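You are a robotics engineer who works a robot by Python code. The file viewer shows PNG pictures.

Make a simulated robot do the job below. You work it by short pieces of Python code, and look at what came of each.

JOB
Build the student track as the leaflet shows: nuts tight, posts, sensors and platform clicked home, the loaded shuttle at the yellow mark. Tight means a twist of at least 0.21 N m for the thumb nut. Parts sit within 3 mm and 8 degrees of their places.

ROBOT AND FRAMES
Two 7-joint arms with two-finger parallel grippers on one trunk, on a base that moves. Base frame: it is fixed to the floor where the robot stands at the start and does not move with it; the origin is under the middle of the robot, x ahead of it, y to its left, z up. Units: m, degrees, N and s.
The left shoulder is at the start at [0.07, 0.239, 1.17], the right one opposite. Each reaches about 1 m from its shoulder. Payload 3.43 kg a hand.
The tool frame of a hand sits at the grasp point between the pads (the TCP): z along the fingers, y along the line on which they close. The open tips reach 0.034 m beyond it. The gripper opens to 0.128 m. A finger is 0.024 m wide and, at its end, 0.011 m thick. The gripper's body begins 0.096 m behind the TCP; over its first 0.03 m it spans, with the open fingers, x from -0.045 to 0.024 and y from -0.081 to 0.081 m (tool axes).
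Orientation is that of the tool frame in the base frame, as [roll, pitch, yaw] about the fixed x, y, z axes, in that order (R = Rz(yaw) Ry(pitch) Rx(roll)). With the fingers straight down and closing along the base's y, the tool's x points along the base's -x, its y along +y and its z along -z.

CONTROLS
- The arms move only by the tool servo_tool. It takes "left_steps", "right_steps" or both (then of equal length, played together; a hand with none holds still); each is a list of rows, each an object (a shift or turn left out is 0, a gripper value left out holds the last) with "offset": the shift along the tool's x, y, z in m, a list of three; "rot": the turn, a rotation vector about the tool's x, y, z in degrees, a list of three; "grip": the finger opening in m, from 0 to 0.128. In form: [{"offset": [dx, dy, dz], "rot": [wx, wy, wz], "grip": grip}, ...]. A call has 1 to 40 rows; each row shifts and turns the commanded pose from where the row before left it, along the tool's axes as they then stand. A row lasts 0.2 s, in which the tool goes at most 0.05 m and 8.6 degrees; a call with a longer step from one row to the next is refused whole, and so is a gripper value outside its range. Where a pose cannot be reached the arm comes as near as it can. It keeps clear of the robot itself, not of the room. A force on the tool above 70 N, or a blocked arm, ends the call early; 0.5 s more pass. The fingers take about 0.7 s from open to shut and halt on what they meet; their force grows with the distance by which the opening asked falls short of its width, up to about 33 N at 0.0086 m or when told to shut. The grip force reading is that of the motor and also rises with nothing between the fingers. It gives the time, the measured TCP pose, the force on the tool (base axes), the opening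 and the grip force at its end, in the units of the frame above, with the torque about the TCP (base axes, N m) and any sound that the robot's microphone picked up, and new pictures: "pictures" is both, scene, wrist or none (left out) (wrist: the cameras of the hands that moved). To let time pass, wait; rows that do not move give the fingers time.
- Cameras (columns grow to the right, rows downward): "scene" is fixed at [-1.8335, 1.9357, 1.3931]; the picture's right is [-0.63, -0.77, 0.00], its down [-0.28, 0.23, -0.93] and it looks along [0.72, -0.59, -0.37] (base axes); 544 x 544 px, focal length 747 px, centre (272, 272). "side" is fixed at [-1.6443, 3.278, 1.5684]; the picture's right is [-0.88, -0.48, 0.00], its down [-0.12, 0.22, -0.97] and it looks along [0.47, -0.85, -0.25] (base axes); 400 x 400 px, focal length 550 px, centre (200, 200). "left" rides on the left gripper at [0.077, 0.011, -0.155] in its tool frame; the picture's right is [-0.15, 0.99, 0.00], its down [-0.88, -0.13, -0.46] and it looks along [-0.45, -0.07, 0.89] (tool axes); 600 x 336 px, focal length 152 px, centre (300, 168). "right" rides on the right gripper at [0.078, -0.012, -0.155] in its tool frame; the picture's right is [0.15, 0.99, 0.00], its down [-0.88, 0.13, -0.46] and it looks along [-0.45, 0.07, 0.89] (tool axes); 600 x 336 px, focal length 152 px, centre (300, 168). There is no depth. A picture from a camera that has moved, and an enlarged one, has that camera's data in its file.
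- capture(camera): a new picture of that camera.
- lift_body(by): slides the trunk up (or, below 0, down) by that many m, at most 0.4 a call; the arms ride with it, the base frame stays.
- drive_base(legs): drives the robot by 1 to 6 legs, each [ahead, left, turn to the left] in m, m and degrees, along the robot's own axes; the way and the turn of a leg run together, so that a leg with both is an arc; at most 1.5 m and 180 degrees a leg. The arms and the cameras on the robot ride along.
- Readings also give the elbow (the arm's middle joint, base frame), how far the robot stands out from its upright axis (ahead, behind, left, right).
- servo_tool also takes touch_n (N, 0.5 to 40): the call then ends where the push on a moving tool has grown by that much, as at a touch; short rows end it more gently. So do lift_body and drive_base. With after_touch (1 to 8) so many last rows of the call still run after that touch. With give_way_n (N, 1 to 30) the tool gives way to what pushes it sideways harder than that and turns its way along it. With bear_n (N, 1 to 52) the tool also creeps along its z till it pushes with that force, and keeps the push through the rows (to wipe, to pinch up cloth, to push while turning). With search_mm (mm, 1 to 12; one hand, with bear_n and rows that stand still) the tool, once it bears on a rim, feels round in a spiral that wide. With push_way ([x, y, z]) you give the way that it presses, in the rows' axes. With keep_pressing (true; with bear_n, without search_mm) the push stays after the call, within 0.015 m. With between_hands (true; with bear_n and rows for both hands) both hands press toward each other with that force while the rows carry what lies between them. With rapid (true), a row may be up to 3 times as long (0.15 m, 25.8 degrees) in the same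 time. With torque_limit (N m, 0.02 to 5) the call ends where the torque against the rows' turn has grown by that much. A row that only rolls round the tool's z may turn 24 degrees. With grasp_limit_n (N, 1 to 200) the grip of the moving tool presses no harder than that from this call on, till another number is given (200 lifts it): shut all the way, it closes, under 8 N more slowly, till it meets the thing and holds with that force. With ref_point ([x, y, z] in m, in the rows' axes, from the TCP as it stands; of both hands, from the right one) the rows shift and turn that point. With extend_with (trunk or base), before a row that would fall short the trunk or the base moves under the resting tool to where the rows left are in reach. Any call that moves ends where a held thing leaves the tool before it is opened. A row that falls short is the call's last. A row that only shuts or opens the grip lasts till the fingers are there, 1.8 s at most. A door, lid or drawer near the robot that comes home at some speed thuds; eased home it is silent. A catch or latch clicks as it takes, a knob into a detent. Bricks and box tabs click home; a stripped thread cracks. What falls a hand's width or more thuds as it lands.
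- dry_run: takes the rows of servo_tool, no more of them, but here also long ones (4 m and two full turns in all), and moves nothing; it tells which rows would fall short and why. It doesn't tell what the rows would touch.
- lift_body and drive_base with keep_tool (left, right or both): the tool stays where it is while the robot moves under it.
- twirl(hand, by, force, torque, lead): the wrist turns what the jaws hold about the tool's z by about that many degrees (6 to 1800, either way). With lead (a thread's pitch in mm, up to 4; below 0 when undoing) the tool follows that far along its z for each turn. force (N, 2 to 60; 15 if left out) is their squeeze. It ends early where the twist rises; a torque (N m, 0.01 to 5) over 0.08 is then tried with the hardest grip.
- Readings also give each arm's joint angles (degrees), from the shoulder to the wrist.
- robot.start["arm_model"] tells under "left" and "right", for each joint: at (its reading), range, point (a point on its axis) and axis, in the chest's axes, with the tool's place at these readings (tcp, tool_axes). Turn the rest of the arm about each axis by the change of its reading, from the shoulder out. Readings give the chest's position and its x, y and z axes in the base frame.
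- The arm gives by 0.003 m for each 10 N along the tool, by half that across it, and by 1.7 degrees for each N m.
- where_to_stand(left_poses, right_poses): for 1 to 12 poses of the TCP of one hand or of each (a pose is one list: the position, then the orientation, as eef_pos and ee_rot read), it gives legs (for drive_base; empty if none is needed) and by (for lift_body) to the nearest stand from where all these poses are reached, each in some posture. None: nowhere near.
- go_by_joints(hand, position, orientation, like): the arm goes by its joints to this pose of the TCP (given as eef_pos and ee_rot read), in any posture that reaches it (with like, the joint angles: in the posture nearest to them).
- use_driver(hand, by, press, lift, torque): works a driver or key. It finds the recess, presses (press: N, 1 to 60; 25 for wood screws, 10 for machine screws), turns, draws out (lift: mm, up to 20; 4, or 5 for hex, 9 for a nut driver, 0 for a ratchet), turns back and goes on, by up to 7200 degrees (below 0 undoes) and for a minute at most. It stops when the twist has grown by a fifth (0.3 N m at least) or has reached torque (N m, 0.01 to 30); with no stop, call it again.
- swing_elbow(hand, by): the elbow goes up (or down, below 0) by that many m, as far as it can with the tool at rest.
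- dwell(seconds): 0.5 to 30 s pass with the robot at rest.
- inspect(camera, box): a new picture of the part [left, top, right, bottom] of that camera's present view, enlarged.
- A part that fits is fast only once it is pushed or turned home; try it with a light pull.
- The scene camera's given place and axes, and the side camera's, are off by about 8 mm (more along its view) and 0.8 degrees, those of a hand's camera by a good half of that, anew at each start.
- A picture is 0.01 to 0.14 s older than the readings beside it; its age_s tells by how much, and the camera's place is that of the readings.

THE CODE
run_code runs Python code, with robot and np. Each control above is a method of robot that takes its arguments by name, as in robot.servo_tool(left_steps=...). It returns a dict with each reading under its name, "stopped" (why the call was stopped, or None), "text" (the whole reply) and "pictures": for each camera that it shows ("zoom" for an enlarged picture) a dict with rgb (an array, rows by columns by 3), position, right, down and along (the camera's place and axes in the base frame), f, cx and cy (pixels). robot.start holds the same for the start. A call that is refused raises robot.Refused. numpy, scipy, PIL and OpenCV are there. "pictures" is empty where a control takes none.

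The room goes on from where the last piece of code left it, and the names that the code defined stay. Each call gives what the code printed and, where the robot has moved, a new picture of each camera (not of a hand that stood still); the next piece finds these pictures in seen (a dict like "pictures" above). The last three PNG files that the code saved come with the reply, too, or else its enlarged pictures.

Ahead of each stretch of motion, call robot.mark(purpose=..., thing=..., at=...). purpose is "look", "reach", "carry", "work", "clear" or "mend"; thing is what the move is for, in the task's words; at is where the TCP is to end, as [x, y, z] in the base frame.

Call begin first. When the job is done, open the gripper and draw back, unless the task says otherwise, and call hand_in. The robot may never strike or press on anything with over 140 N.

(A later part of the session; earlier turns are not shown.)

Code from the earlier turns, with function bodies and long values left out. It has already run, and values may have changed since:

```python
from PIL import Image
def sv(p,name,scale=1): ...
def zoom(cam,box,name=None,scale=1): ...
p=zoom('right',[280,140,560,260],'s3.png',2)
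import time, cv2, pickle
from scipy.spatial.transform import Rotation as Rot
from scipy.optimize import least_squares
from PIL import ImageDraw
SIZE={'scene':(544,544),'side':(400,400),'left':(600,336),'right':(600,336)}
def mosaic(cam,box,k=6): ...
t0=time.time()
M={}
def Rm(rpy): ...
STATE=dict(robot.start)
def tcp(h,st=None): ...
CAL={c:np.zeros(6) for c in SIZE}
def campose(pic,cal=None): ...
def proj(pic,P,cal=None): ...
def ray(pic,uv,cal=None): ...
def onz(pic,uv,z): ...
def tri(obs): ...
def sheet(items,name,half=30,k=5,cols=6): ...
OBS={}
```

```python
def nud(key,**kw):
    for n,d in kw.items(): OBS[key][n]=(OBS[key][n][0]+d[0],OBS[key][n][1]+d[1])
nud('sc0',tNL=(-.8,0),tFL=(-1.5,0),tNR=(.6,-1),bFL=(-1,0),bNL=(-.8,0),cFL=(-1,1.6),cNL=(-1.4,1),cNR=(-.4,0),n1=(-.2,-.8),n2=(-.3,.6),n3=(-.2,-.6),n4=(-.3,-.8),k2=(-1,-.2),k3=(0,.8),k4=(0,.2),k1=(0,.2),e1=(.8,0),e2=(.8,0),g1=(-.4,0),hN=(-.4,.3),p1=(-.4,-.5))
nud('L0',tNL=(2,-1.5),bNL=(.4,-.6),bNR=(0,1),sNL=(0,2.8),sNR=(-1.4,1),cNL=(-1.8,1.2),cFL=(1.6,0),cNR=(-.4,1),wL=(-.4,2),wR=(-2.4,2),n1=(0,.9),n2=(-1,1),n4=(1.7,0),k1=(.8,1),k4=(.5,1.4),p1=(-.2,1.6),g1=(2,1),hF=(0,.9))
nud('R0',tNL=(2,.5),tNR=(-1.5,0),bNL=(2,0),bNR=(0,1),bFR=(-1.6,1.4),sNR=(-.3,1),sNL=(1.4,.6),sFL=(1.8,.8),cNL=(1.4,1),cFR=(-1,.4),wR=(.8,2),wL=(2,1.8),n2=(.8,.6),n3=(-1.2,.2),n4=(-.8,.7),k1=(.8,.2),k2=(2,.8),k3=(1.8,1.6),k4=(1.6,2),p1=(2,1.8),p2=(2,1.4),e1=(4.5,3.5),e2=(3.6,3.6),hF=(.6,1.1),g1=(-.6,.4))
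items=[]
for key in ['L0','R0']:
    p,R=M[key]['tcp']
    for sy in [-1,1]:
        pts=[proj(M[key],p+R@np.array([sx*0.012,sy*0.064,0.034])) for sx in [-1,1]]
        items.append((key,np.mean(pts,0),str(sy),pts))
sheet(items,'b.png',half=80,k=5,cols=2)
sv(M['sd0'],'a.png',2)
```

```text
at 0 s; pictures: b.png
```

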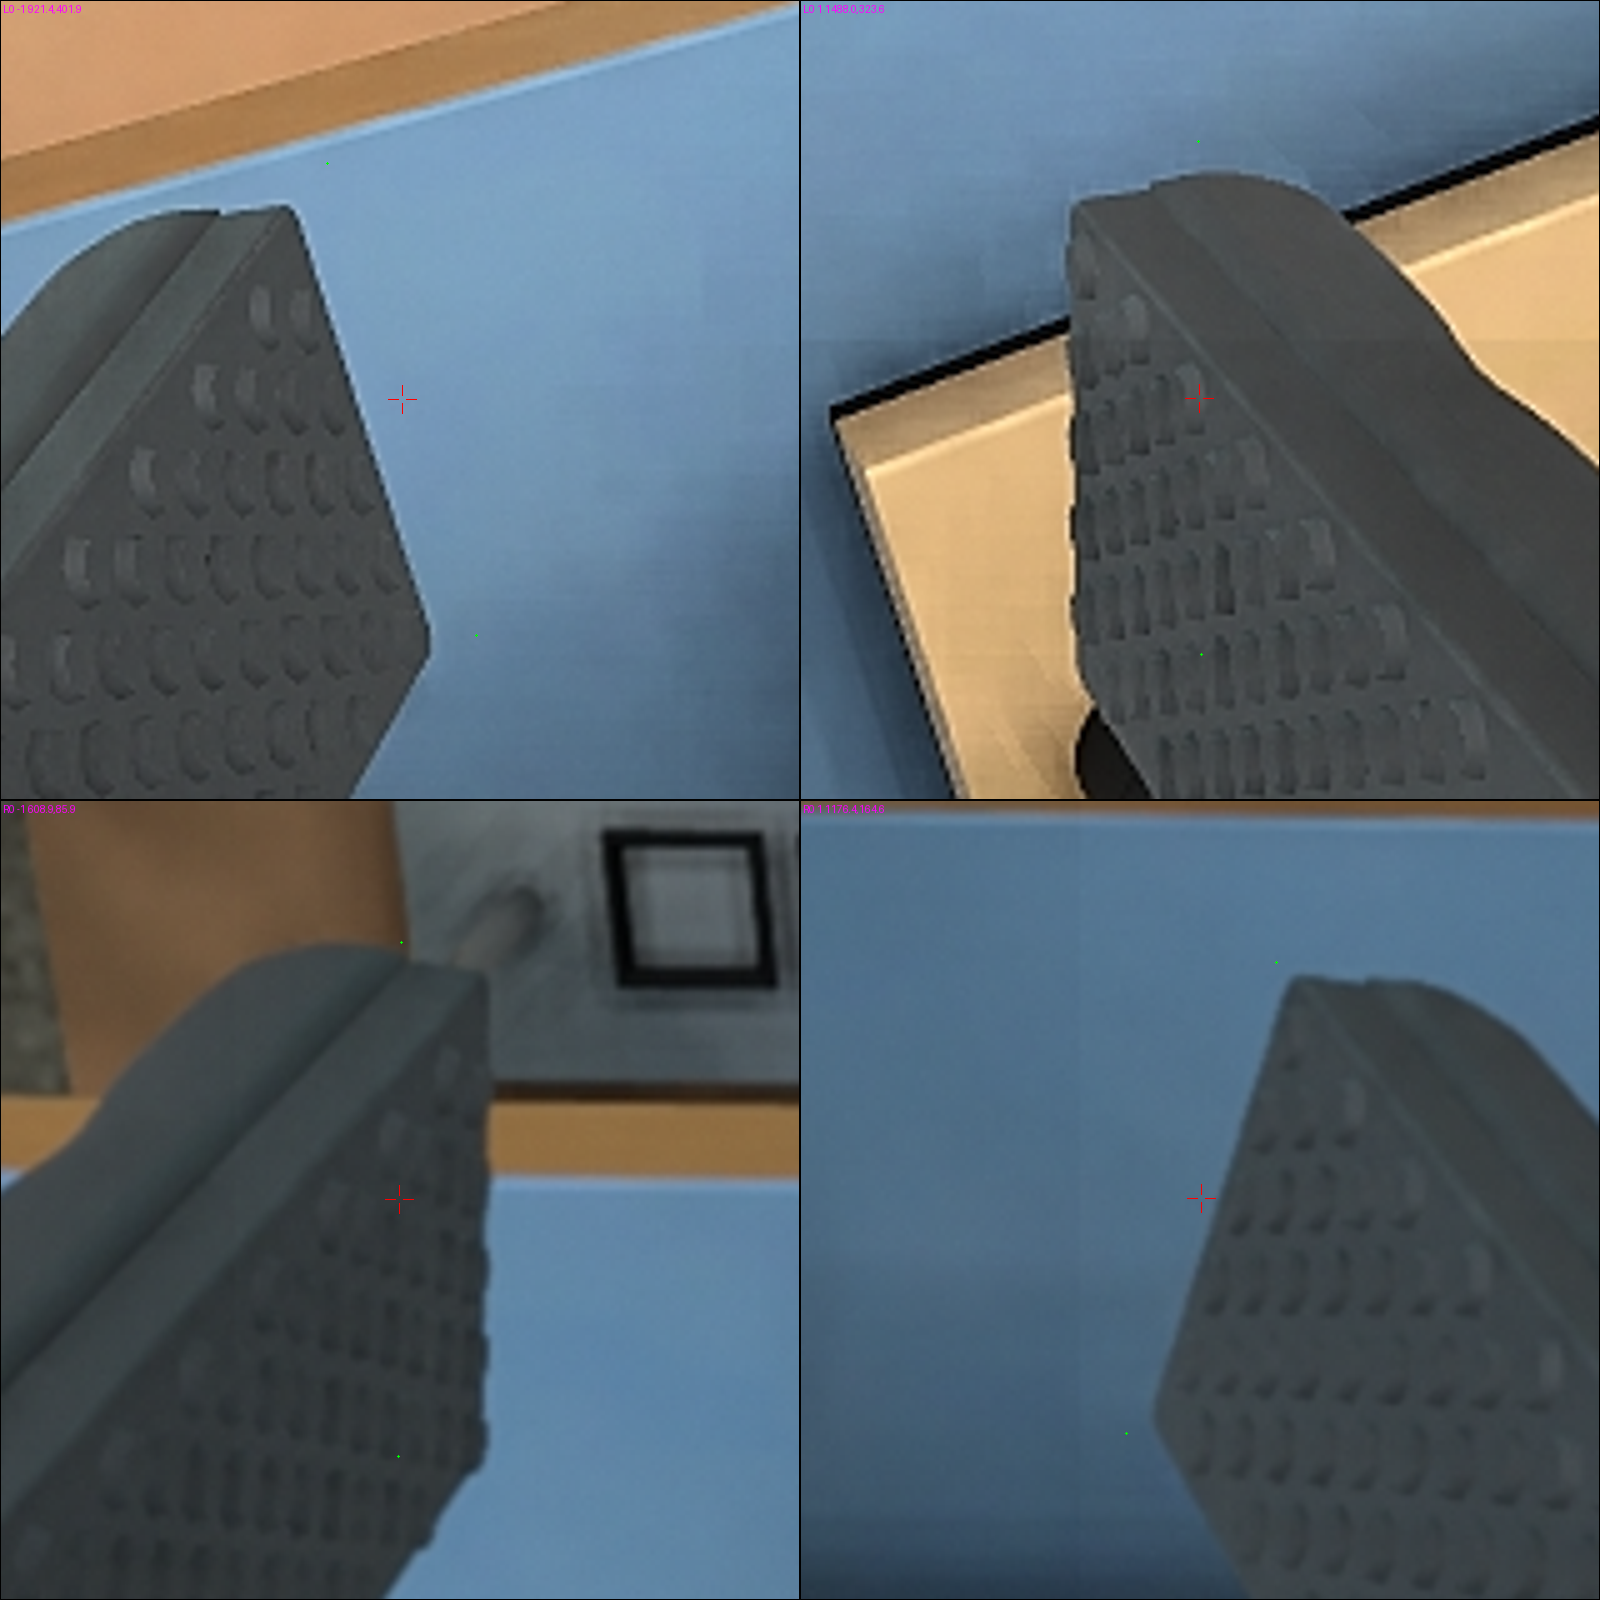

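View /workdir/runs/start0/a.png

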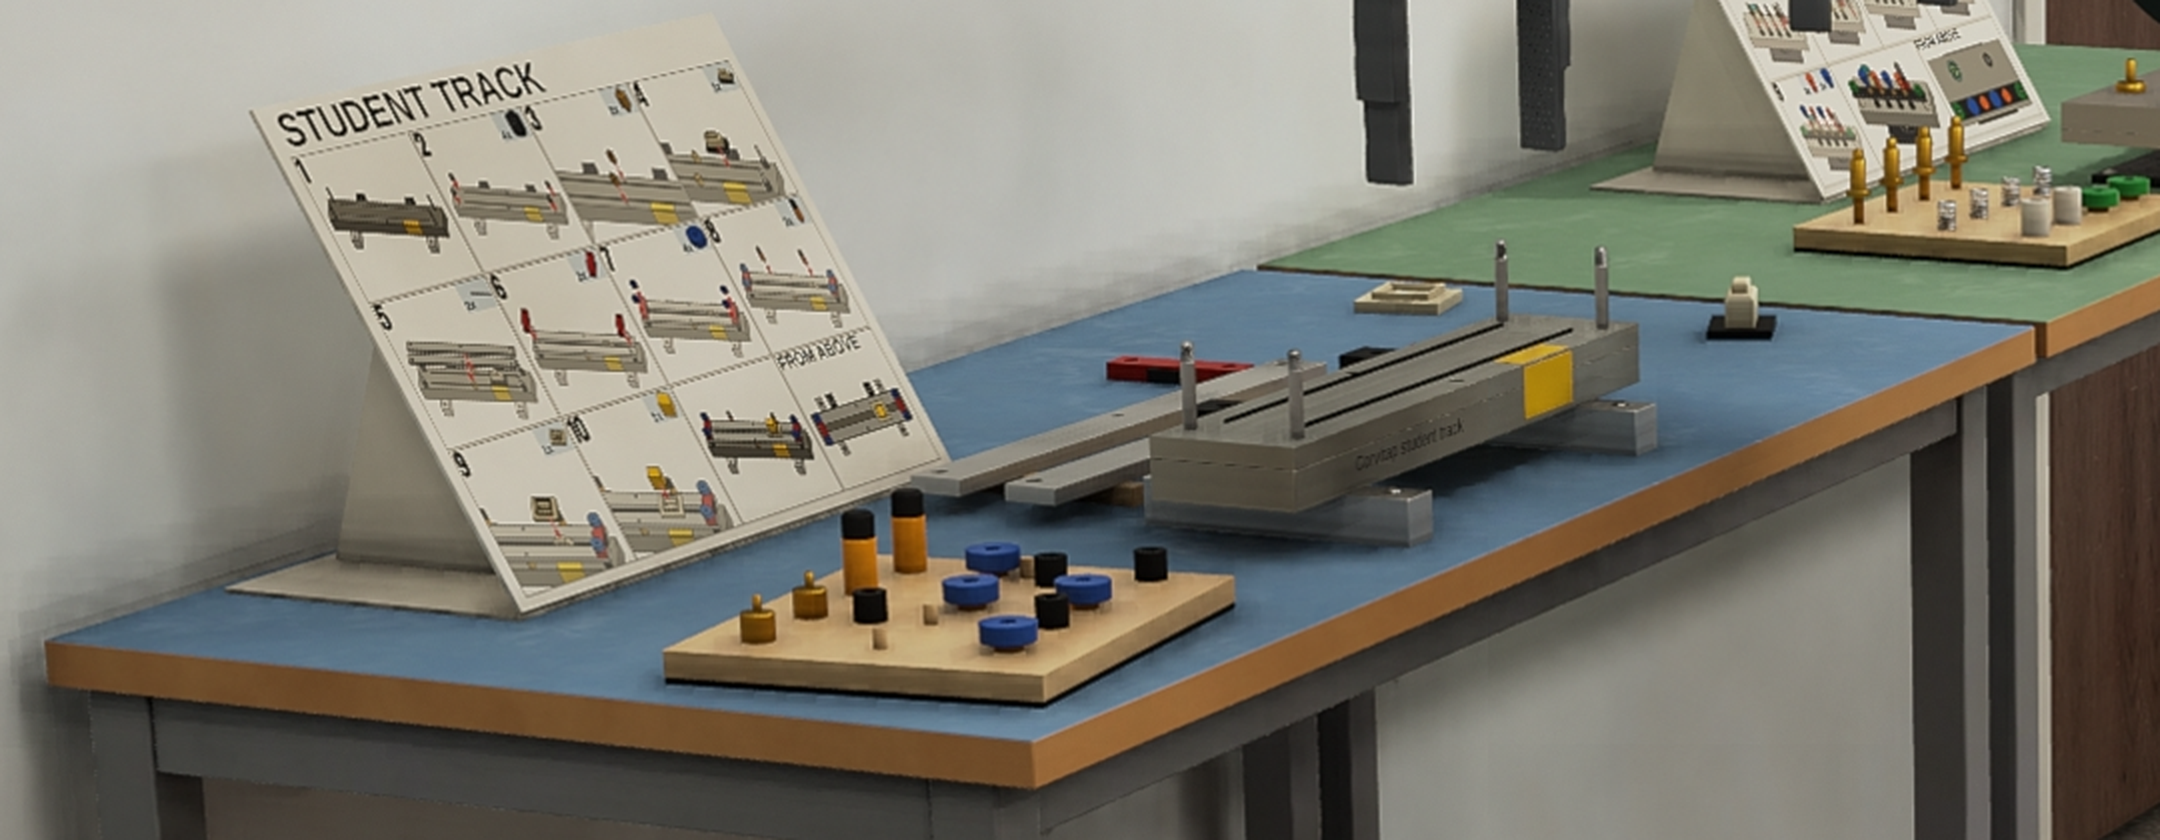

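View /workdir/runs/start0/b.png

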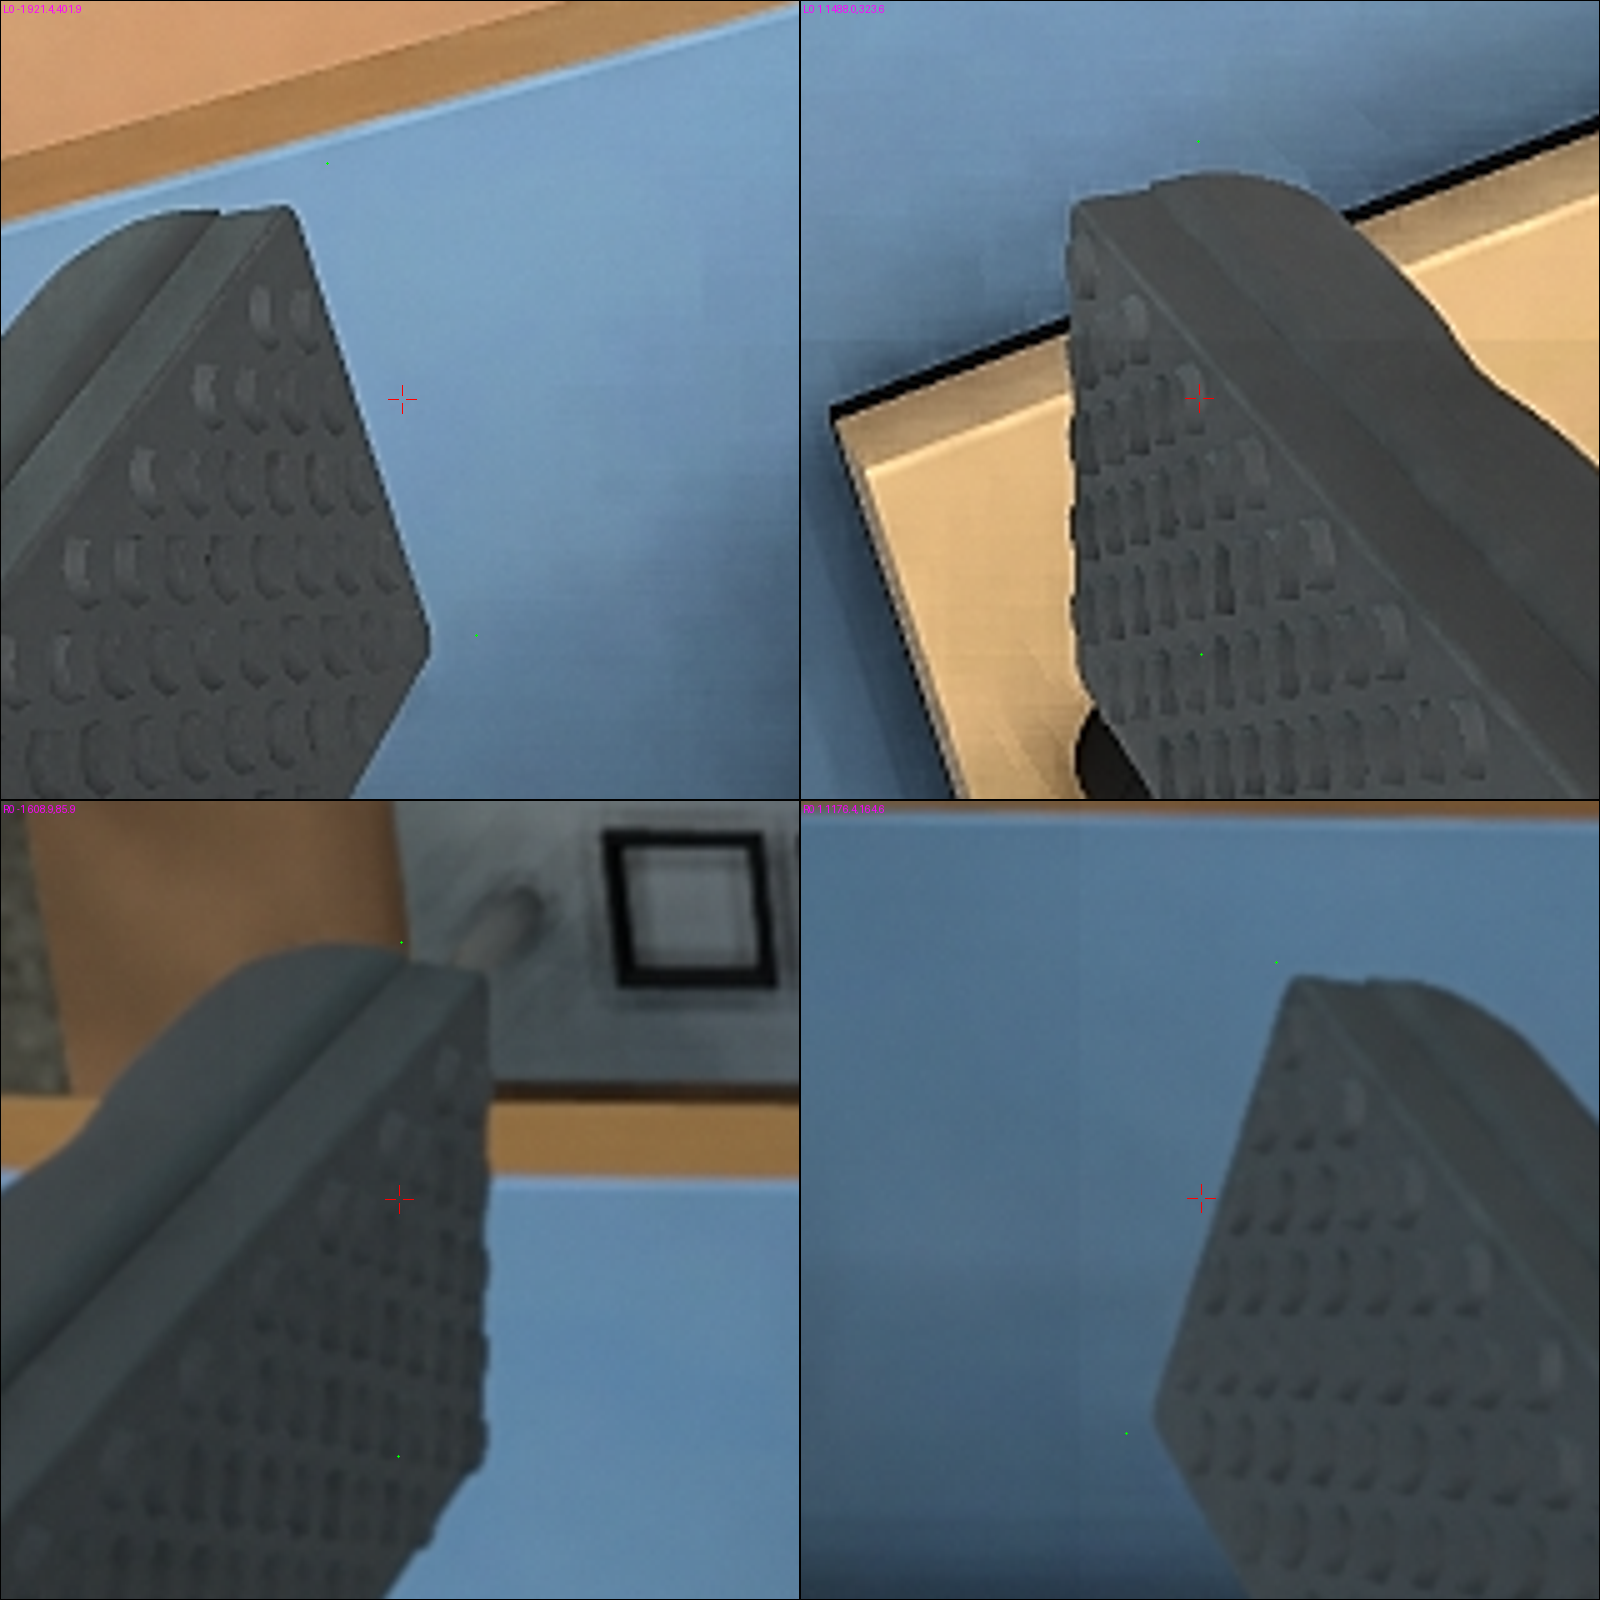

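```python
OBS['sd0']={n:(u/2,v/2) for n,(u,v) in dict(tNL=(1033,741),tFL=(46,642),tNR=(2036,325),bFL=(664,650),bNL=(1043,676),bNR=(1234,575),sFL=(1186,343),sNL=(1293,350),sFR=(1500,242),sNR=(1601,248),cFL=(1150,437),cNL=(1296,445),cNR=(1639,323),n1=(1008,621),n2=(1083,579),n3=(971,580),n4=(992,549),k1=(1051,595),k2=(1150,550),k3=(1050,555),k4=(869,591),p1=(757,594),p2=(809,571),e1=(857,512),e2=(907,491),hN=(1457,380)).items()}
# finger corners: (sx,sy)->uv ; screws: index->uv
FOBS={'L0':{(1,-1):(899.6,362.6),(-1,-1):(927.8,451.6),(1,1):(1462.2,284.0),(-1,1):(1463.4,378.4)},
      'R0':{(1,-1):(626.6,40.4),(-1,-1):(626.2,138),(1,1):(1196.4,119.6),(-1,1):(1168.4,208.6)}}
SOBS={'L0':[(542,822),(798,793),(1463,720),(1756,688)],'R0':[(315,442),(617,474),(1299,548),(1560,575)]}
PT={}; G=np.array([0.011,0.0,0.034, 0.024,-0.105,0.034,0.06])
LEVEL=[['tNL','tFL','tNR'],['bFL','bNL','bNR','bFR'],['sFL','sNL','sFR','sNR'],['cFL','cNL','cNR','cFR','hN','hF'],['n1','n2','n3','n4'],['k1','k2','k3','k4'],['p1','p2'],['e1','e2'],['wL','wR']]
def BA(verbose=True,sp=0.0003,sr=0.05):
    global G
    cnt={}
    for k in OBS:
        for n in OBS[k]: cnt.setdefault(n,[]).append(k)
    lev={n for g in LEVEL for n in g}
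    names=[n for n in cnt if len(cnt[n])>1 or n in lev]
    for n in names:
        if n not in PT:
            if len(cnt[n])>1: PT[n]=tri([(k,OBS[k][n]) for k in cnt[n]])
    for n in names:
        if n not in PT:
            g=[g for g in LEVEL if n in g][0]; zs=[PT[m][2] for m in g if m in PT]; k=cnt[n][0]
            PT[n]=onz(M[k],OBS[k][n],np.mean(zs))
    hk=[k for k in OBS if M[k]['cam'] in('left','right')]
    cams=list(SIZE); idx={n:i for i,n in enumerate(names)}
    x0=np.concatenate([CAL[c] for c in cams]+[G]+[M[k].get('adj',np.zeros(6)) for k in hk]+[PT[n] for n in names])
    o1=24;o2=o1+7;o3=o2+6*len(hk)
    pre={k:([idx[n] for n in OBS[k] if n in idx],np.array([OBS[k][n] for n in OBS[k] if n in idx]),[n for n in OBS[k] if n in idx]) for k in OBS}
    def res(x,rep=False):
        cal={c:x[6*i:6*i+6] for i,c in enumerate(cams)}; g=x[o1:o2]; P=x[o3:].reshape(-1,3); r=[]
        for i,k in enumerate(hk): M[k]['adj']=x[o2+6*i:o2+6*i+6].copy(); r+= [M[k]['adj'][:3]/sp,M[k]['adj'][3:]/np.radians(sr)]
        for c in cams:
            s=0.004 if c in('left','right') else 0.01; a=0.4 if c in('left','right') else 0.8
            r+=[cal[c][:3]/s,cal[c][3:]/np.radians(a)]
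        r.append((g[:3]-[0.011,0,0.034])/[0.002,0.0005,0.0005])
        for k,(ii,uv,nn) in pre.items():
            if not ii: continue
            e=proj(M[k],P[ii],cal)-uv; r.append(e.ravel()/0.7)
            if rep: print(k,'rms %.2f'%np.sqrt((e**2).mean()),[(n,np.round(q,1).tolist()) for n,q in zip(nn,e) if np.hypot(*q)>1.8])
        for k in FOBS:
            pic={a:b for a,b in M[k].items() if a!='adj'}; p,R=pic['tcp']
            Q=np.array([[sx*g[0],sy*(pic['grip']/2+g[1]),g[2]] for sx,sy in FOBS[k]])
            e=proj(pic,p+Q@R.T,cal)-np.array(list(FOBS[k].values())); r.append(e.ravel()/1.2)
            if rep: print(k,'fing',np.round(e,1).tolist())
        for k in SOBS:
            pic={a:b for a,b in M[k].items() if a!='adj'}; p,R=pic['tcp']
            Q=np.array([[g[3],y,g[4]] for y in(-g[6],-g[5],g[5],g[6])])
            e=proj(pic,p+Q@R.T,cal)-np.array(SOBS[k]); r.append(e.ravel()/2.5)
            if rep: print(k,'screw',np.round(e,1).tolist())
        for gr in LEVEL:
            z=np.array([P[idx[n],2] for n in gr if n in idx])
            if len(z)>1: r.append((z-z.mean())/0.0002)
        return np.concatenate(r)
    s=least_squares(res,x0,x_scale=0.001,loss='soft_l1',f_scale=2,max_nfev=40)
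    res(s.x,verbose)
    for i,c in enumerate(cams): CAL[c]=s.x[6*i:6*i+6]
    G=s.x[o1:o2]
    for n in names: PT[n]=s.x[o3:].reshape(-1,3)[idx[n]]
    if verbose:
        for c in cams: print(c,CAL[c][:3]*1000,np.degrees(CAL[c][3:]))
        print('G',G)
        for k in hk: print(k,'adj',np.round(M[k]['adj'][:3]*1000,2),np.round(np.degrees(M[k]['adj'][3:]),3))
BA()
for n in PT: print(n,PT[n])
```

```text
sc0 rms 0.29 []
L0 rms 0.31 []
R0 rms 0.22 []
sd0 rms 0.36 []
L0 fing [[-0.8, 0.6], [-0.6, -0.2], [-0.1, 0.0], [0.2, 1.2]]
R0 fing [[0.2, -0.2], [-0.5, -1.0], [-0.5, -0.2], [-0.8, -0.1]]
L0 screw [[-0.1, -0.6], [0.5, -0.1], [1.1, -0.8], [0.7, -1.3]]
R0 screw [[1.0, 0.7], [0.8, 1.0], [0.3, 0.0], [0.3, 1.0]]
scene [-5.2309  1.44   -5.001 ] [ 0.1048 -0.1863  0.8526]
side [-0.7641  3.3183  2.1963] [-0.269  -0.0771 -0.0193]
left [ 2.8695 -2.4191 -4.757 ] [-0.3458  0.2302  0.0122]
right [-2.2464  0.0627 -3.2807] [ 0.0064 -0.0788  0.1647]
G [ 0.0115 -0.0004  0.0341  0.0223 -0.1016  0.0291  0.053 ]
L0 adj [ 0.05 -0.01  0.01] [0.029 0.013 0.008]
R0 adj [-0.06  0.01 -0.01] [ 0.031 -0.02   0.012]
tNL [0.4188 0.8227 0.7958]
tFL [1.0107 0.9017 0.7958]
tNR [ 0.5831 -0.404   0.7959]
bFL [0.6577 0.8212 0.8147]
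bNL [0.4551 0.7695 0.8145]
bNR [0.515  0.5375 0.8146]
sFL [0.6385 0.4147 0.9103]
sNL [0.571  0.4058 0.9104]
sFR [0.6879 0.0482 0.9104]
sNR [0.62   0.0393 0.9104]
cFL [0.6461 0.4408 0.8614]
cNL [0.5558 0.4286 0.8615]
cNR [0.6117 0.0132 0.8614]
n1 [0.5049 0.7352 0.8296]
n2 [0.5347 0.6383 0.8296]
n3 [0.5848 0.6686 0.8296]
n4 [0.6266 0.6005 0.8296]
k1 [0.5205 0.6813 0.8307]
k2 [0.5482 0.5658 0.8307]
k3 [0.5851 0.603  0.8307]
k4 [0.6105 0.7175 0.8307]
p1 [0.63   0.7805 0.8386]
p2 [0.6445 0.7247 0.8386]
e1 [0.6594 0.6681 0.8583]
e2 [0.6737 0.6118 0.8582]
g1 [0.5645 0.7639 0.8252]
hN [0.5956 0.2223 0.8614]
wL [0.5434 0.3566 0.8268]
wR [0.5803 0.0793 0.8268]
hF [0.6628 0.2316 0.8614]
bFR [0.718  0.5899 0.8146]
cFR [0.7026 0.0251 0.8614]
at 0 s; pictures: none, as the robot has not moved
```

```python
ZT=0.7958
def t2(a,b): return tri([('sc0',a),('sd0',(b[0]/2,b[1]/2))])
print('railF hole',t2((830,444),(940,472)),'railN hole',t2((886,457),(1034,480)))
print('railF mid hole',onz(M['sd0'],(1119/2,414/2),0.822),'right',onz(M['sd0'],(1287/2,366/2),0.822))
print('stop1 hole',t2((1153,359),(1130,358)))
print('platform',t2((1462,313),(1408,287)),'shuttle top',t2((1695,316),(1741,279)))
print('cube corner',onz(M['sc0'],(885,396),ZT),'stop2 corner',onz(M['sc0'],(1490,387),ZT))
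lf={'TL':t2((188,105),(250,111)),'TR':t2((722,45),(714,14)),'BL':t2((367,542),(522,611))}
print(lf)
C0=np.mean([PT[n] for n in['sFL','sNL','sFR','sNR']],0); C0[2]=0
U=(PT['sFR']+PT['sNR']-PT['sFL']-PT['sNL']);U[2]=0;U/=np.linalg.norm(U); V=np.array([-U[1],U[0],0])
print(C0,U,V,np.degrees(np.arctan2(V[1],V[0])))
def rect(pic,O,A,B,w,h):
    s,t=np.meshgrid((np.arange(w)+.5)/w,(np.arange(h)+.5)/h)
    P=O+s[...,None]*A+t[...,None]*B; uv=proj(pic,P).astype(np.float32)-0.5
    return cv2.remap(pic['rgb'],uv[...,0],uv[...,1],cv2.INTER_CUBIC)
A=lf['TR']-lf['TL'];B=lf['BL']-lf['TL']; print(np.linalg.norm(A),np.linalg.norm(B))
sv(rect(M['sc0'],lf['TL'],A,B,2000,int(2000*np.linalg.norm(B)/np.linalg.norm(A))),'leafr.png')
```

```text
railF hole [0.8228 0.4112 0.8184] railN hole [0.7578 0.407  0.8188]
railF mid hole [0.8326 0.2374 0.822 ] right [0.8411 0.063  0.822 ]
stop1 hole [0.9866 0.0349 0.8093]
platform [ 0.989  -0.2628  0.8091] shuttle top [ 0.7398 -0.2906  0.8319]
cube corner [1.0605 0.2248 0.7958] stop2 corner [ 0.775  -0.1202  0.7958]
{'TL': array([0.9721, 0.7691, 1.0607]), 'TR': array([1.0201, 0.359 , 1.0617]), 'BL': array([0.8216, 0.7503, 0.8027])}
[0.6293 0.227  0.    ] [ 0.1331 -0.9911  0.    ] [0.9911 0.1331 0.    ] 7.649916421086533
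0.41288174760005175 0.29922067610710495
at 0 s; pictures: leafr.png
```

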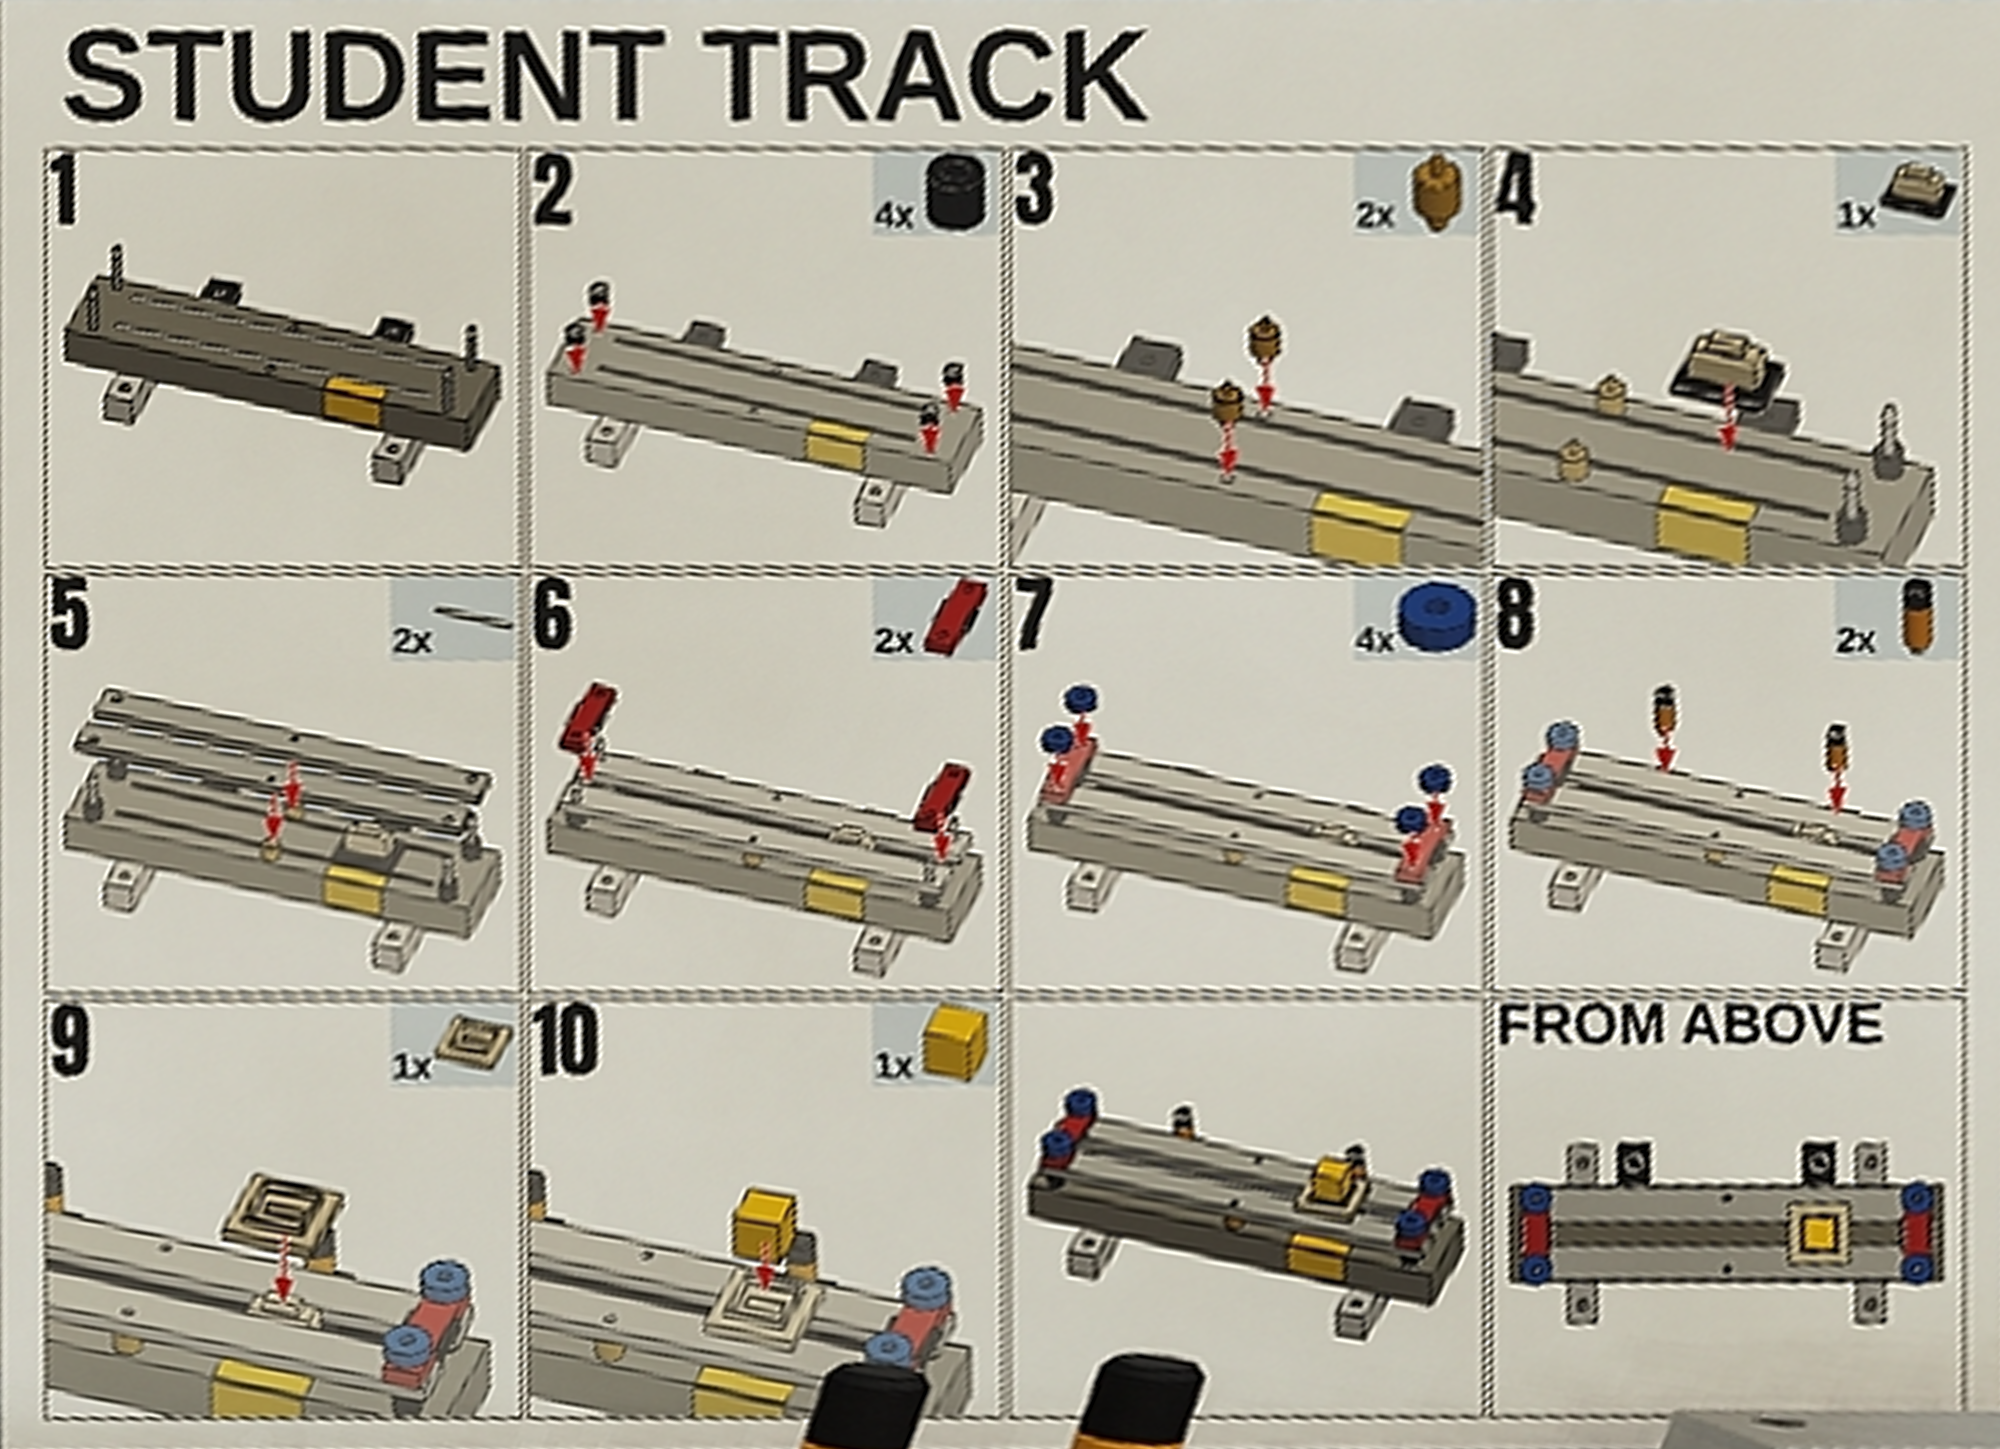

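```python
pl=mosaic('left',[120,0,280,100],k=4); pr=mosaic('right',[240,0,380,90],k=4)
ps=mosaic('scene',[230,0,440,340],k=3)
M['tl']=pl;M['tr']=pr;M['ts']=ps
im=Image.new('RGB',(1300,1020)); im.paste(Image.fromarray(pl['rgb']),(0,0)); im.paste(Image.fromarray(pr['rgb']),(0,500)); im.paste(Image.fromarray(ps['rgb']),(660,0)); im.save('a1.png')
```

```text
at 0 s; pictures: a1.png
```

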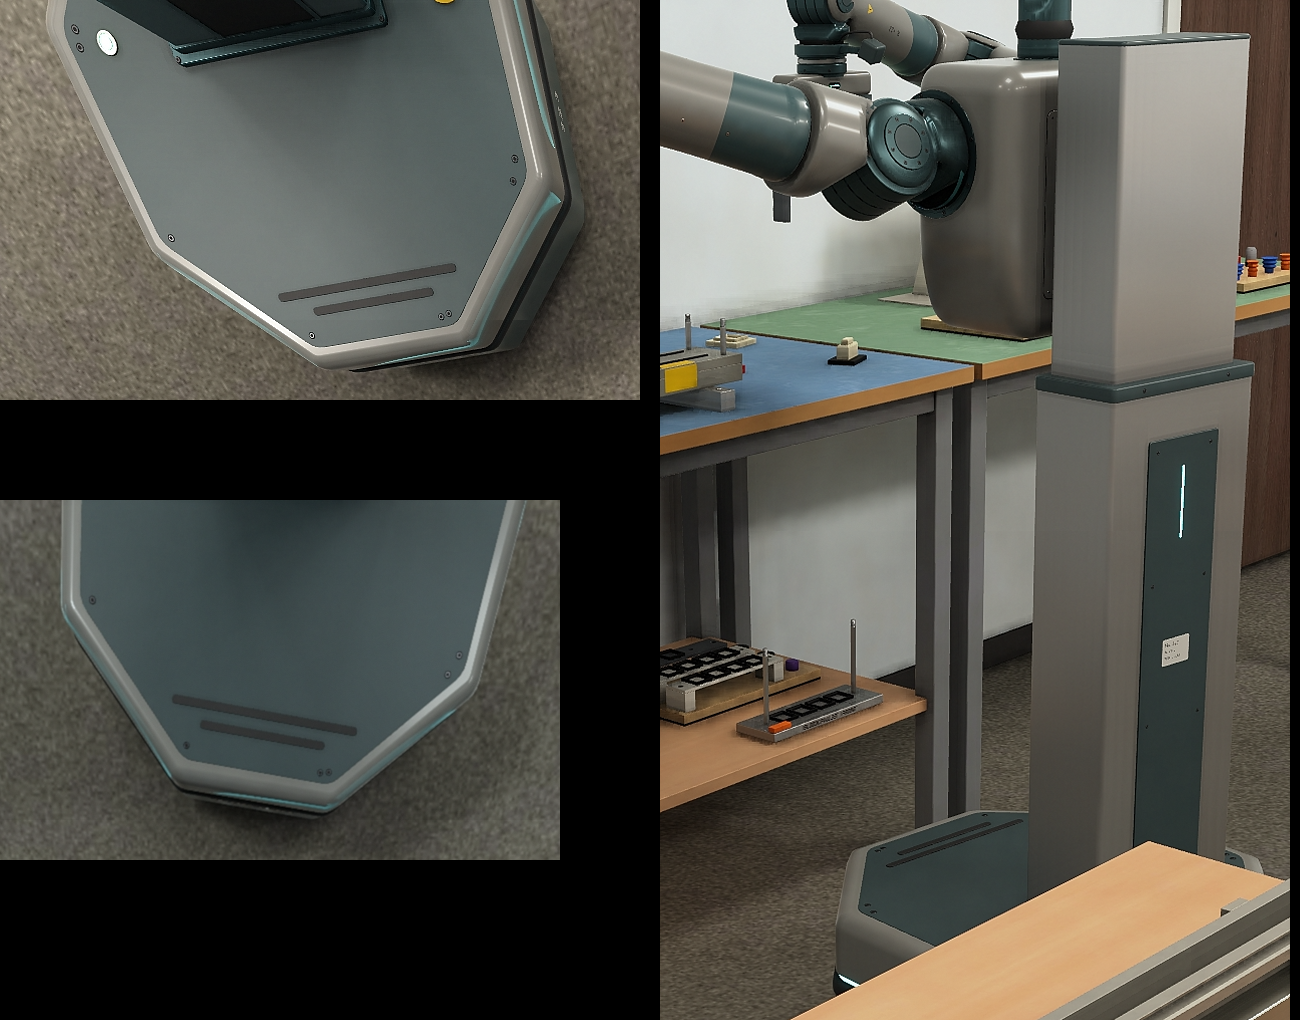

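```python
a=tri([('tl',(312,335)),('tr',(186,245))]); print('base screw',a)
for uv in [(320,368),(470,345),(560,200)]: print(onz(M['tl'],uv,a[2]-0.015))
print('shelf corner',tri([('L0',(527,358)),('ts',(926-660,698))]), onz(M['L0'],(1547,64),0.3))
p,d=ray(M['ts'],(1030-660,340)); print('chest bottom',p+d*((0.12-p[1])/d[1]))
p,d=ray(M['ts'],(922-660,220)); print('chest front',p+d*((0.12-p[1])/d[1]))
AM=robot.start['arm_model']
def fk(h,q):
    m=AM[h]; R=np.eye(3); t=np.zeros(3); pts=[]
    for i in range(7):
        ax=np.array(m['axis'][i]);ax/=np.linalg.norm(ax); pt=np.array(m['point'][i])
        pts.append(R@pt+t)
        Ri=Rot.from_rotvec(ax*np.radians(q[i]-m['at'][i])).as_matrix()
        t=t+R@(pt-Ri@pt); R=R@Ri
    return R@np.array(m['tcp'])+t,R@np.array(m['tool_axes']).T,np.array(pts)
def Rdown(yaw,tilt=0,roll=0):
    """fingers down; yaw 0: tool x = -base x. tilt>0: tips lean away along -tool x (ahead)"""
    return Rot.from_euler('z',yaw,degrees=True).as_matrix()@np.diag([-1.,1,-1])@Rot.from_euler('y',-tilt,degrees=True).as_matrix()@Rot.from_euler('x',roll,degrees=True).as_matrix()
def pose6(p,R): return [float(x) for x in p]+[float(x) for x in Rot.from_matrix(R).as_euler('xyz',degrees=True)]
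YT=np.degrees(np.arctan2(V[1],V[0]))
def ik(h,p,R,stand,q0):
    Rc=Rot.from_euler('z',stand[2],degrees=True).as_matrix(); c=np.array([stand[0],stand[1],stand[3]])
    pl=Rc.T@(np.array(p)-c); Rl=Rc.T@R; rg=np.array(AM[h]['range'])
    def f(q):
        a,b,_=fk(h,q); return np.concatenate([(a-pl)*1000,np.degrees(Rot.from_matrix(b@Rl.T).as_rotvec())*3,(q-q0)*0.003])
    s=least_squares(f,np.clip(q0,rg[:,0]+3,rg[:,1]-3),bounds=(rg[:,0]+2,rg[:,1]-2))
    return s.x,np.linalg.norm(s.fun[:6]),Rc@fk(h,s.x)[2][3]+c
Ls={'p1':([0.63,0.78,0.855],Rdown(YT)),'n1':([0.505,0.735,0.855],Rdown(YT)),'k2':([0.548,0.566,0.855],Rdown(YT)),'sNL':([0.571,0.406,0.95],Rdown(YT)),'sNR':([0.62,0.039,0.95],Rdown(YT)),'sFR':([0.688,0.048,0.9],Rdown(YT)),'rail':([0.84,0.225,0.84],Rdown(YT-90)),'cube':([1.07,0.24,0.84],Rdown(YT,25))}
Rs={'sh':([0.74,-0.29,0.85],Rdown(YT)),'shp':([0.64,0.14,0.91],Rdown(YT+90)),'rail':([0.84,0.225,0.84],Rdown(YT+90)),'railp':([0.596,0.222,0.91],Rdown(YT+90)),'stop1':([0.96,0.03,0.835],Rdown(YT)),'stopL':([0.6,0.41,0.92],Rdown(YT)),'plat':([0.99,-0.263,0.83],Rdown(YT)),'cube':([1.07,0.24,0.84],Rdown(YT,30))}
for sv_,su in [(0.19,-0.14),(0.24,-0.14)]:
    c=sv_*V+su*U; stand=(c[0],c[1],YT,1.17); print(stand)
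    for h,D in [('left',Ls),('right',Rs)]:
        for n,(p,R) in D.items():
            q,e,el=ik(h,p,R,stand,np.array(AM[h]['at'])); print(h,n,np.round(q),round(e,1),el)
```

```text
base screw [ 0.2343 -0.1004  0.2555]
[ 0.2741 -0.1162  0.2405]
[0.277  0.1074 0.2405]
[0.1341 0.2776 0.2405]
shelf corner [ 0.6183 -0.3415  0.2787] [0.4711 0.7686 0.3   ]
chest bottom [-0.0459  0.12    0.9698]
chest front [0.1336 0.12   1.0869]
(np.float64(0.16967220390549012), np.float64(0.16404677144599278), np.float64(7.649916421086533), 1.17)
left p1 [ -59.  115.   33.   94.  -78.   61. -160.] 0.0 [0.3322 0.8108 1.2483]
left n1 [ -38.   94.   22.  119.  -95.   74. -148.] 0.0 [0.1976 0.8374 1.1878]
left k2 [ -61.  120.   36.  131.  -97.   60. -114.] 0.0 [0.3676 0.7945 1.2631]
left sNL [-56. 143.  49. 134. -81.  59. -95.] 0.0 [0.4772 0.6824 1.3568]
left sNR [-64. 145.  64. 135. -90.  28. -81.] 223.8 [0.5074 0.6725 1.3207]
left sFR [-64. 145.  57. 130. -93.  24. -85.] 246.0 [0.5077 0.674  1.3175]
left rail [ -64.  145.   45.  118. -111.   22. -170.] 202.7 [0.5073 0.6777 1.3113]
left cube [ -64.  145.   45.  102. -116.   15.  -95.] 300.7 [0.5073 0.6777 1.3113]
right sh [  74.   76.  -84.  104.  -96.   82. -153.] 0.0 [ 0.4489 -0.4545  1.1363]
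right shp [ 106.   25. -114.  126.  -90.   69. -170.] 10.8 [ 0.6726 -0.1695  1.2688]
right rail [ 113.    1. -145.   96.  -91.   33. -170.] 61.9 [ 0.6678 -0.0024  1.3121]
right railp [  82.   17.  -85.  122.  -95.   96. -166.] 0.0 [ 0.6918 -0.1006  1.1133]
right stop1 [  80.   24.  -86.   56.  -98.   85. -148.] 0.0 [ 0.6816 -0.1591  1.1035]
right stopL [ 84.  -8. -86.  92. -96.  95. -80.] 0.0 [0.669  0.0801 1.1281]
right plat [  84.   43.  -97.   48.  -90.   75. -170.] 22.2 [ 0.6345 -0.286   1.13  ]
right cube [  81.   -2.  -96.   31. -109.   56. -140.] 0.0 [0.6796 0.0342 1.1032]
(np.float64(0.21922720098312218), np.float64(0.1707027660851041), np.float64(7.649916421086533), 1.17)
left p1 [ -52.  108.   28.  103.  -84.   63. -156.] 0.0 [0.3306 0.8319 1.2394]
left n1 [ -38.   80.   31.  126. -101.   88. -150.] 0.0 [0.182  0.8338 1.1079]
left k2 [ -59.  115.   35.  139. -102.   63. -109.] 0.0 [0.3854 0.8158 1.2508]
left sNL [-64. 138.  61. 142. -85.  69. -86.] 2.5 [0.5258 0.7178 1.3069]
left sNR [-64. 145.  65. 139. -91.  28. -76.] 223.7 [0.5569 0.6789 1.3212]
left sFR [-64. 145.  58. 134. -95.  24. -81.] 241.8 [0.5572 0.6805 1.3178]
left rail [ -64.  145.   45.  122. -109.   24. -170.] 186.1 [0.5569 0.6842 1.3115]
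left cube [ -64.  145.   45.  105. -117.   17.  -93.] 274.1 [0.5569 0.6843 1.3114]
right sh [  74.   83.  -86.  112.  -96.   80. -150.] 0.0 [ 0.4574 -0.4652  1.1476]
right shp [  80.   29.  -83.  132.  -95.   97. -168.] 0.0 [ 0.7227 -0.1854  1.1056]
right rail [ 113.    3. -142.  102.  -90.   37. -170.] 47.8 [ 0.7179 -0.009   1.3157]
right railp [  81.   15.  -86.  129.  -95.   97. -156.] 0.0 [ 0.7413 -0.0808  1.1069]
right stop1 [  79.   31.  -85.   73.  -99.   86. -139.] 0.0 [ 0.7158 -0.2023  1.0984]
right stopL [ 83.  -9. -86.  99. -96.  96. -72.] 0.0 [0.7153 0.0938 1.1228]
right plat [  83.   49.  -94.   57.  -90.   78. -170.] 6.0 [ 0.6573 -0.3187  1.1288]
right cube [  82.    8.  -97.   56. -117.   61. -123.] 0.0 [ 0.7411 -0.0314  1.1081]
at 0 s; pictures: none, as the robot has not moved
```

```python
Ls={'p1':([0.63,0.78,0.855],Rdown(YT+30)),'n1':([0.505,0.735,0.855],Rdown(YT+30)),'k1':([0.52,0.68,0.855],Rdown(YT+30)),'k2':([0.548,0.566,0.855],Rdown(YT+30)),'sNL':([0.571,0.406,0.95],Rdown(YT)),'sNR':([0.62,0.039,0.95],Rdown(YT)),'sFR':([0.688,0.048,0.9],Rdown(YT)),'rail':([0.84,0.225,0.84],Rdown(YT+90)),'railp':([0.596,0.222,0.91],Rdown(YT+90)),'cube':([1.07,0.24,0.84],Rdown(YT,30))}
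Rs={'sh':([0.74,-0.29,0.85],Rdown(YT-30)),'shp':([0.64,0.14,0.91],Rdown(YT-90)),'rail':([0.84,0.225,0.84],Rdown(YT-90)),'railp':([0.596,0.222,0.91],Rdown(YT-90)),'stop1':([0.96,0.03,0.835],Rdown(YT)),'stopL':([0.6,0.41,0.92],Rdown(YT)),'plat':([0.99,-0.263,0.83],Rdown(YT-30)),'cube':([1.07,0.24,0.84],Rdown(YT,30)),'cubep':([0.64,0.14,0.94],Rdown(YT,30))}
for sv_,su in [(0.20,-0.14),(0.20,-0.18)]:
    c=sv_*V+su*U; stand=(c[0],c[1],YT,1.17); print(stand)
    for h,D in [('left',Ls),('right',Rs)]:
        for n,(p,R) in D.items():
            q,e,el=ik(h,p,R,stand,np.array([90,45,-85,110,-90,90,-100.])); print(h,n,np.round(q),round(e,1),el)
print(robot.where_to_stand(left_poses=[pose6(*v) for k,v in Ls.items() if k!='cube'],right_poses=[pose6(*v) for v in Rs.values()])['text'])
```

```text
(np.float64(0.17958320332101654), np.float64(0.16537797037381505), np.float64(7.649916421086533), 1.17)
left p1 [  81.   75.  -91.   96.  -93.   80. -128.] 0.0 [0.3005 0.8297 1.1485]
left n1 [  81.   90.  -94.  120.  -97.   78. -118.] 0.0 [0.1914 0.8385 1.1636]
left k1 [  80.   84.  -94.  125.  -99.   79. -108.] 0.0 [0.2288 0.8387 1.1572]
left k2 [  79.   70.  -92.  132. -101.   83.  -87.] 0.0 [0.3312 0.8213 1.1372]
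left sNL [ 90.  46. -87. 136. -88.  92. -90.] 0.0 [0.494  0.735  1.1724]
left sNR [ 90.  -8. -88.  99. -89.  92. -73.] 0.0 [0.6419 0.3763 1.1764]
left sFR [ 86.  -7. -91.  88. -94.  90. -85.] 0.0 [0.6413 0.3829 1.1401]
left rail [ 80.   7. -88.  72. -99.  87. -25.] 0.0 [0.6295 0.4887 1.0982]
left railp [ 83.  17. -87. 124. -95.  94.  16.] 0.0 [0.6138 0.5592 1.1265]
left cube [  79.  -17.  -81.   10. -120.   55. -147.] 3.3 [0.6246 0.3068 1.0996]
right sh [  80.   78.  -92.  105.  -95.   80. -122.] 0.0 [ 0.4525 -0.4568  1.1483]
right shp [ 84.  30. -87. 125. -94.  93.   6.] 0.0 [ 0.685  -0.1948  1.1314]
right rail [ 80.  14. -88.  77. -99.  87. -27.] 0.0 [ 0.7002 -0.0822  1.0968]
right railp [ 84.  16. -88. 123. -95.  94.  16.] 0.0 [ 0.7033 -0.098   1.1259]
right stop1 [  82.   26.  -90.   60.  -94.   83. -146.] 0.0 [ 0.6902 -0.1694  1.1138]
right stopL [ 87.  -8. -90.  94. -92.  91. -78.] 0.0 [0.6807 0.0816 1.1525]
right plat [  80.   39.  -87.   37.  -92.   82. -152.] 0.0 [ 0.6552 -0.2615  1.1134]
right cube [  82.    1.  -97.   38. -110.   56. -135.] 0.0 [0.6945 0.0155 1.1067]
right cubep [  77.   25.  -81.  142. -122.  113.  -72.] 7.2 [ 0.6872 -0.1615  1.0847]
(np.float64(0.1742584076097275), np.float64(0.20502196803592068), np.float64(7.649916421086533), 1.17)
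left p1 [  81.   73.  -91.  101.  -94.   81. -122.] 0.0 [0.3078 0.8664 1.1466]
left n1 [  80.   87.  -94.  125.  -98.   79. -111.] 0.0 [0.2068 0.8787 1.16  ]
left k1 [  80.   81.  -93.  129. -100.   81. -101.] 0.0 [0.2514 0.8762 1.1519]
left k2 [  78.   65.  -92.  134. -102.   85.  -80.] 0.0 [0.3641 0.8473 1.1286]
left sNL [ 90.  39. -87. 135. -88.  92. -85.] 0.0 [0.5239 0.7406 1.1732]
left sNR [ 90. -13. -88.  92. -89.  92. -75.] 0.0 [0.6317 0.3768 1.1765]
left sFR [ 86. -12. -91.  81. -94.  90. -86.] 0.0 [0.6315 0.3813 1.1411]
left rail [ 80.   2. -89.  67. -99.  87. -25.] 0.0 [0.63   0.489  1.0995]
left railp [ 84.  12. -88. 119. -95.  94.  17.] 0.0 [0.6212 0.5587 1.126 ]
left cube [  78.  -20.  -73.   10. -131.   53. -144.] 13.9 [0.6139 0.3279 1.0976]
right sh [  80.   79.  -92.  100.  -94.   79. -129.] 0.0 [ 0.4355 -0.4223  1.1504]
right shp [ 84.  36. -87. 128. -94.  93.   2.] 0.0 [ 0.6641 -0.197   1.1335]
right rail [ 80.  19. -88.  81. -99.  87. -28.] 0.0 [ 0.6921 -0.0783  1.0974]
right railp [ 84.  22. -87. 127. -95.  94.  15.] 0.0 [ 0.6926 -0.1015  1.1268]
right stop1 [  82.   29.  -90.   60.  -94.   83. -149.] 0.0 [ 0.6786 -0.1524  1.1146]
right stopL [ 87.  -3. -90. 100. -92.  91. -77.] 0.0 [0.6872 0.0833 1.1518]
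right plat [  81.   35.  -87.   22.  -91.   82. -163.] 0.0 [ 0.6616 -0.197   1.1123]
right cube [  82.    7.  -97.   43. -111.   56. -135.] 0.0 [0.6951 0.015  1.1077]
right cubep [  74.   31.  -77.  142. -120.  113.  -78.] 18.7 [ 0.6666 -0.165   1.0735]
legs: None
by: None
at 0 s; pictures: scene, side
```

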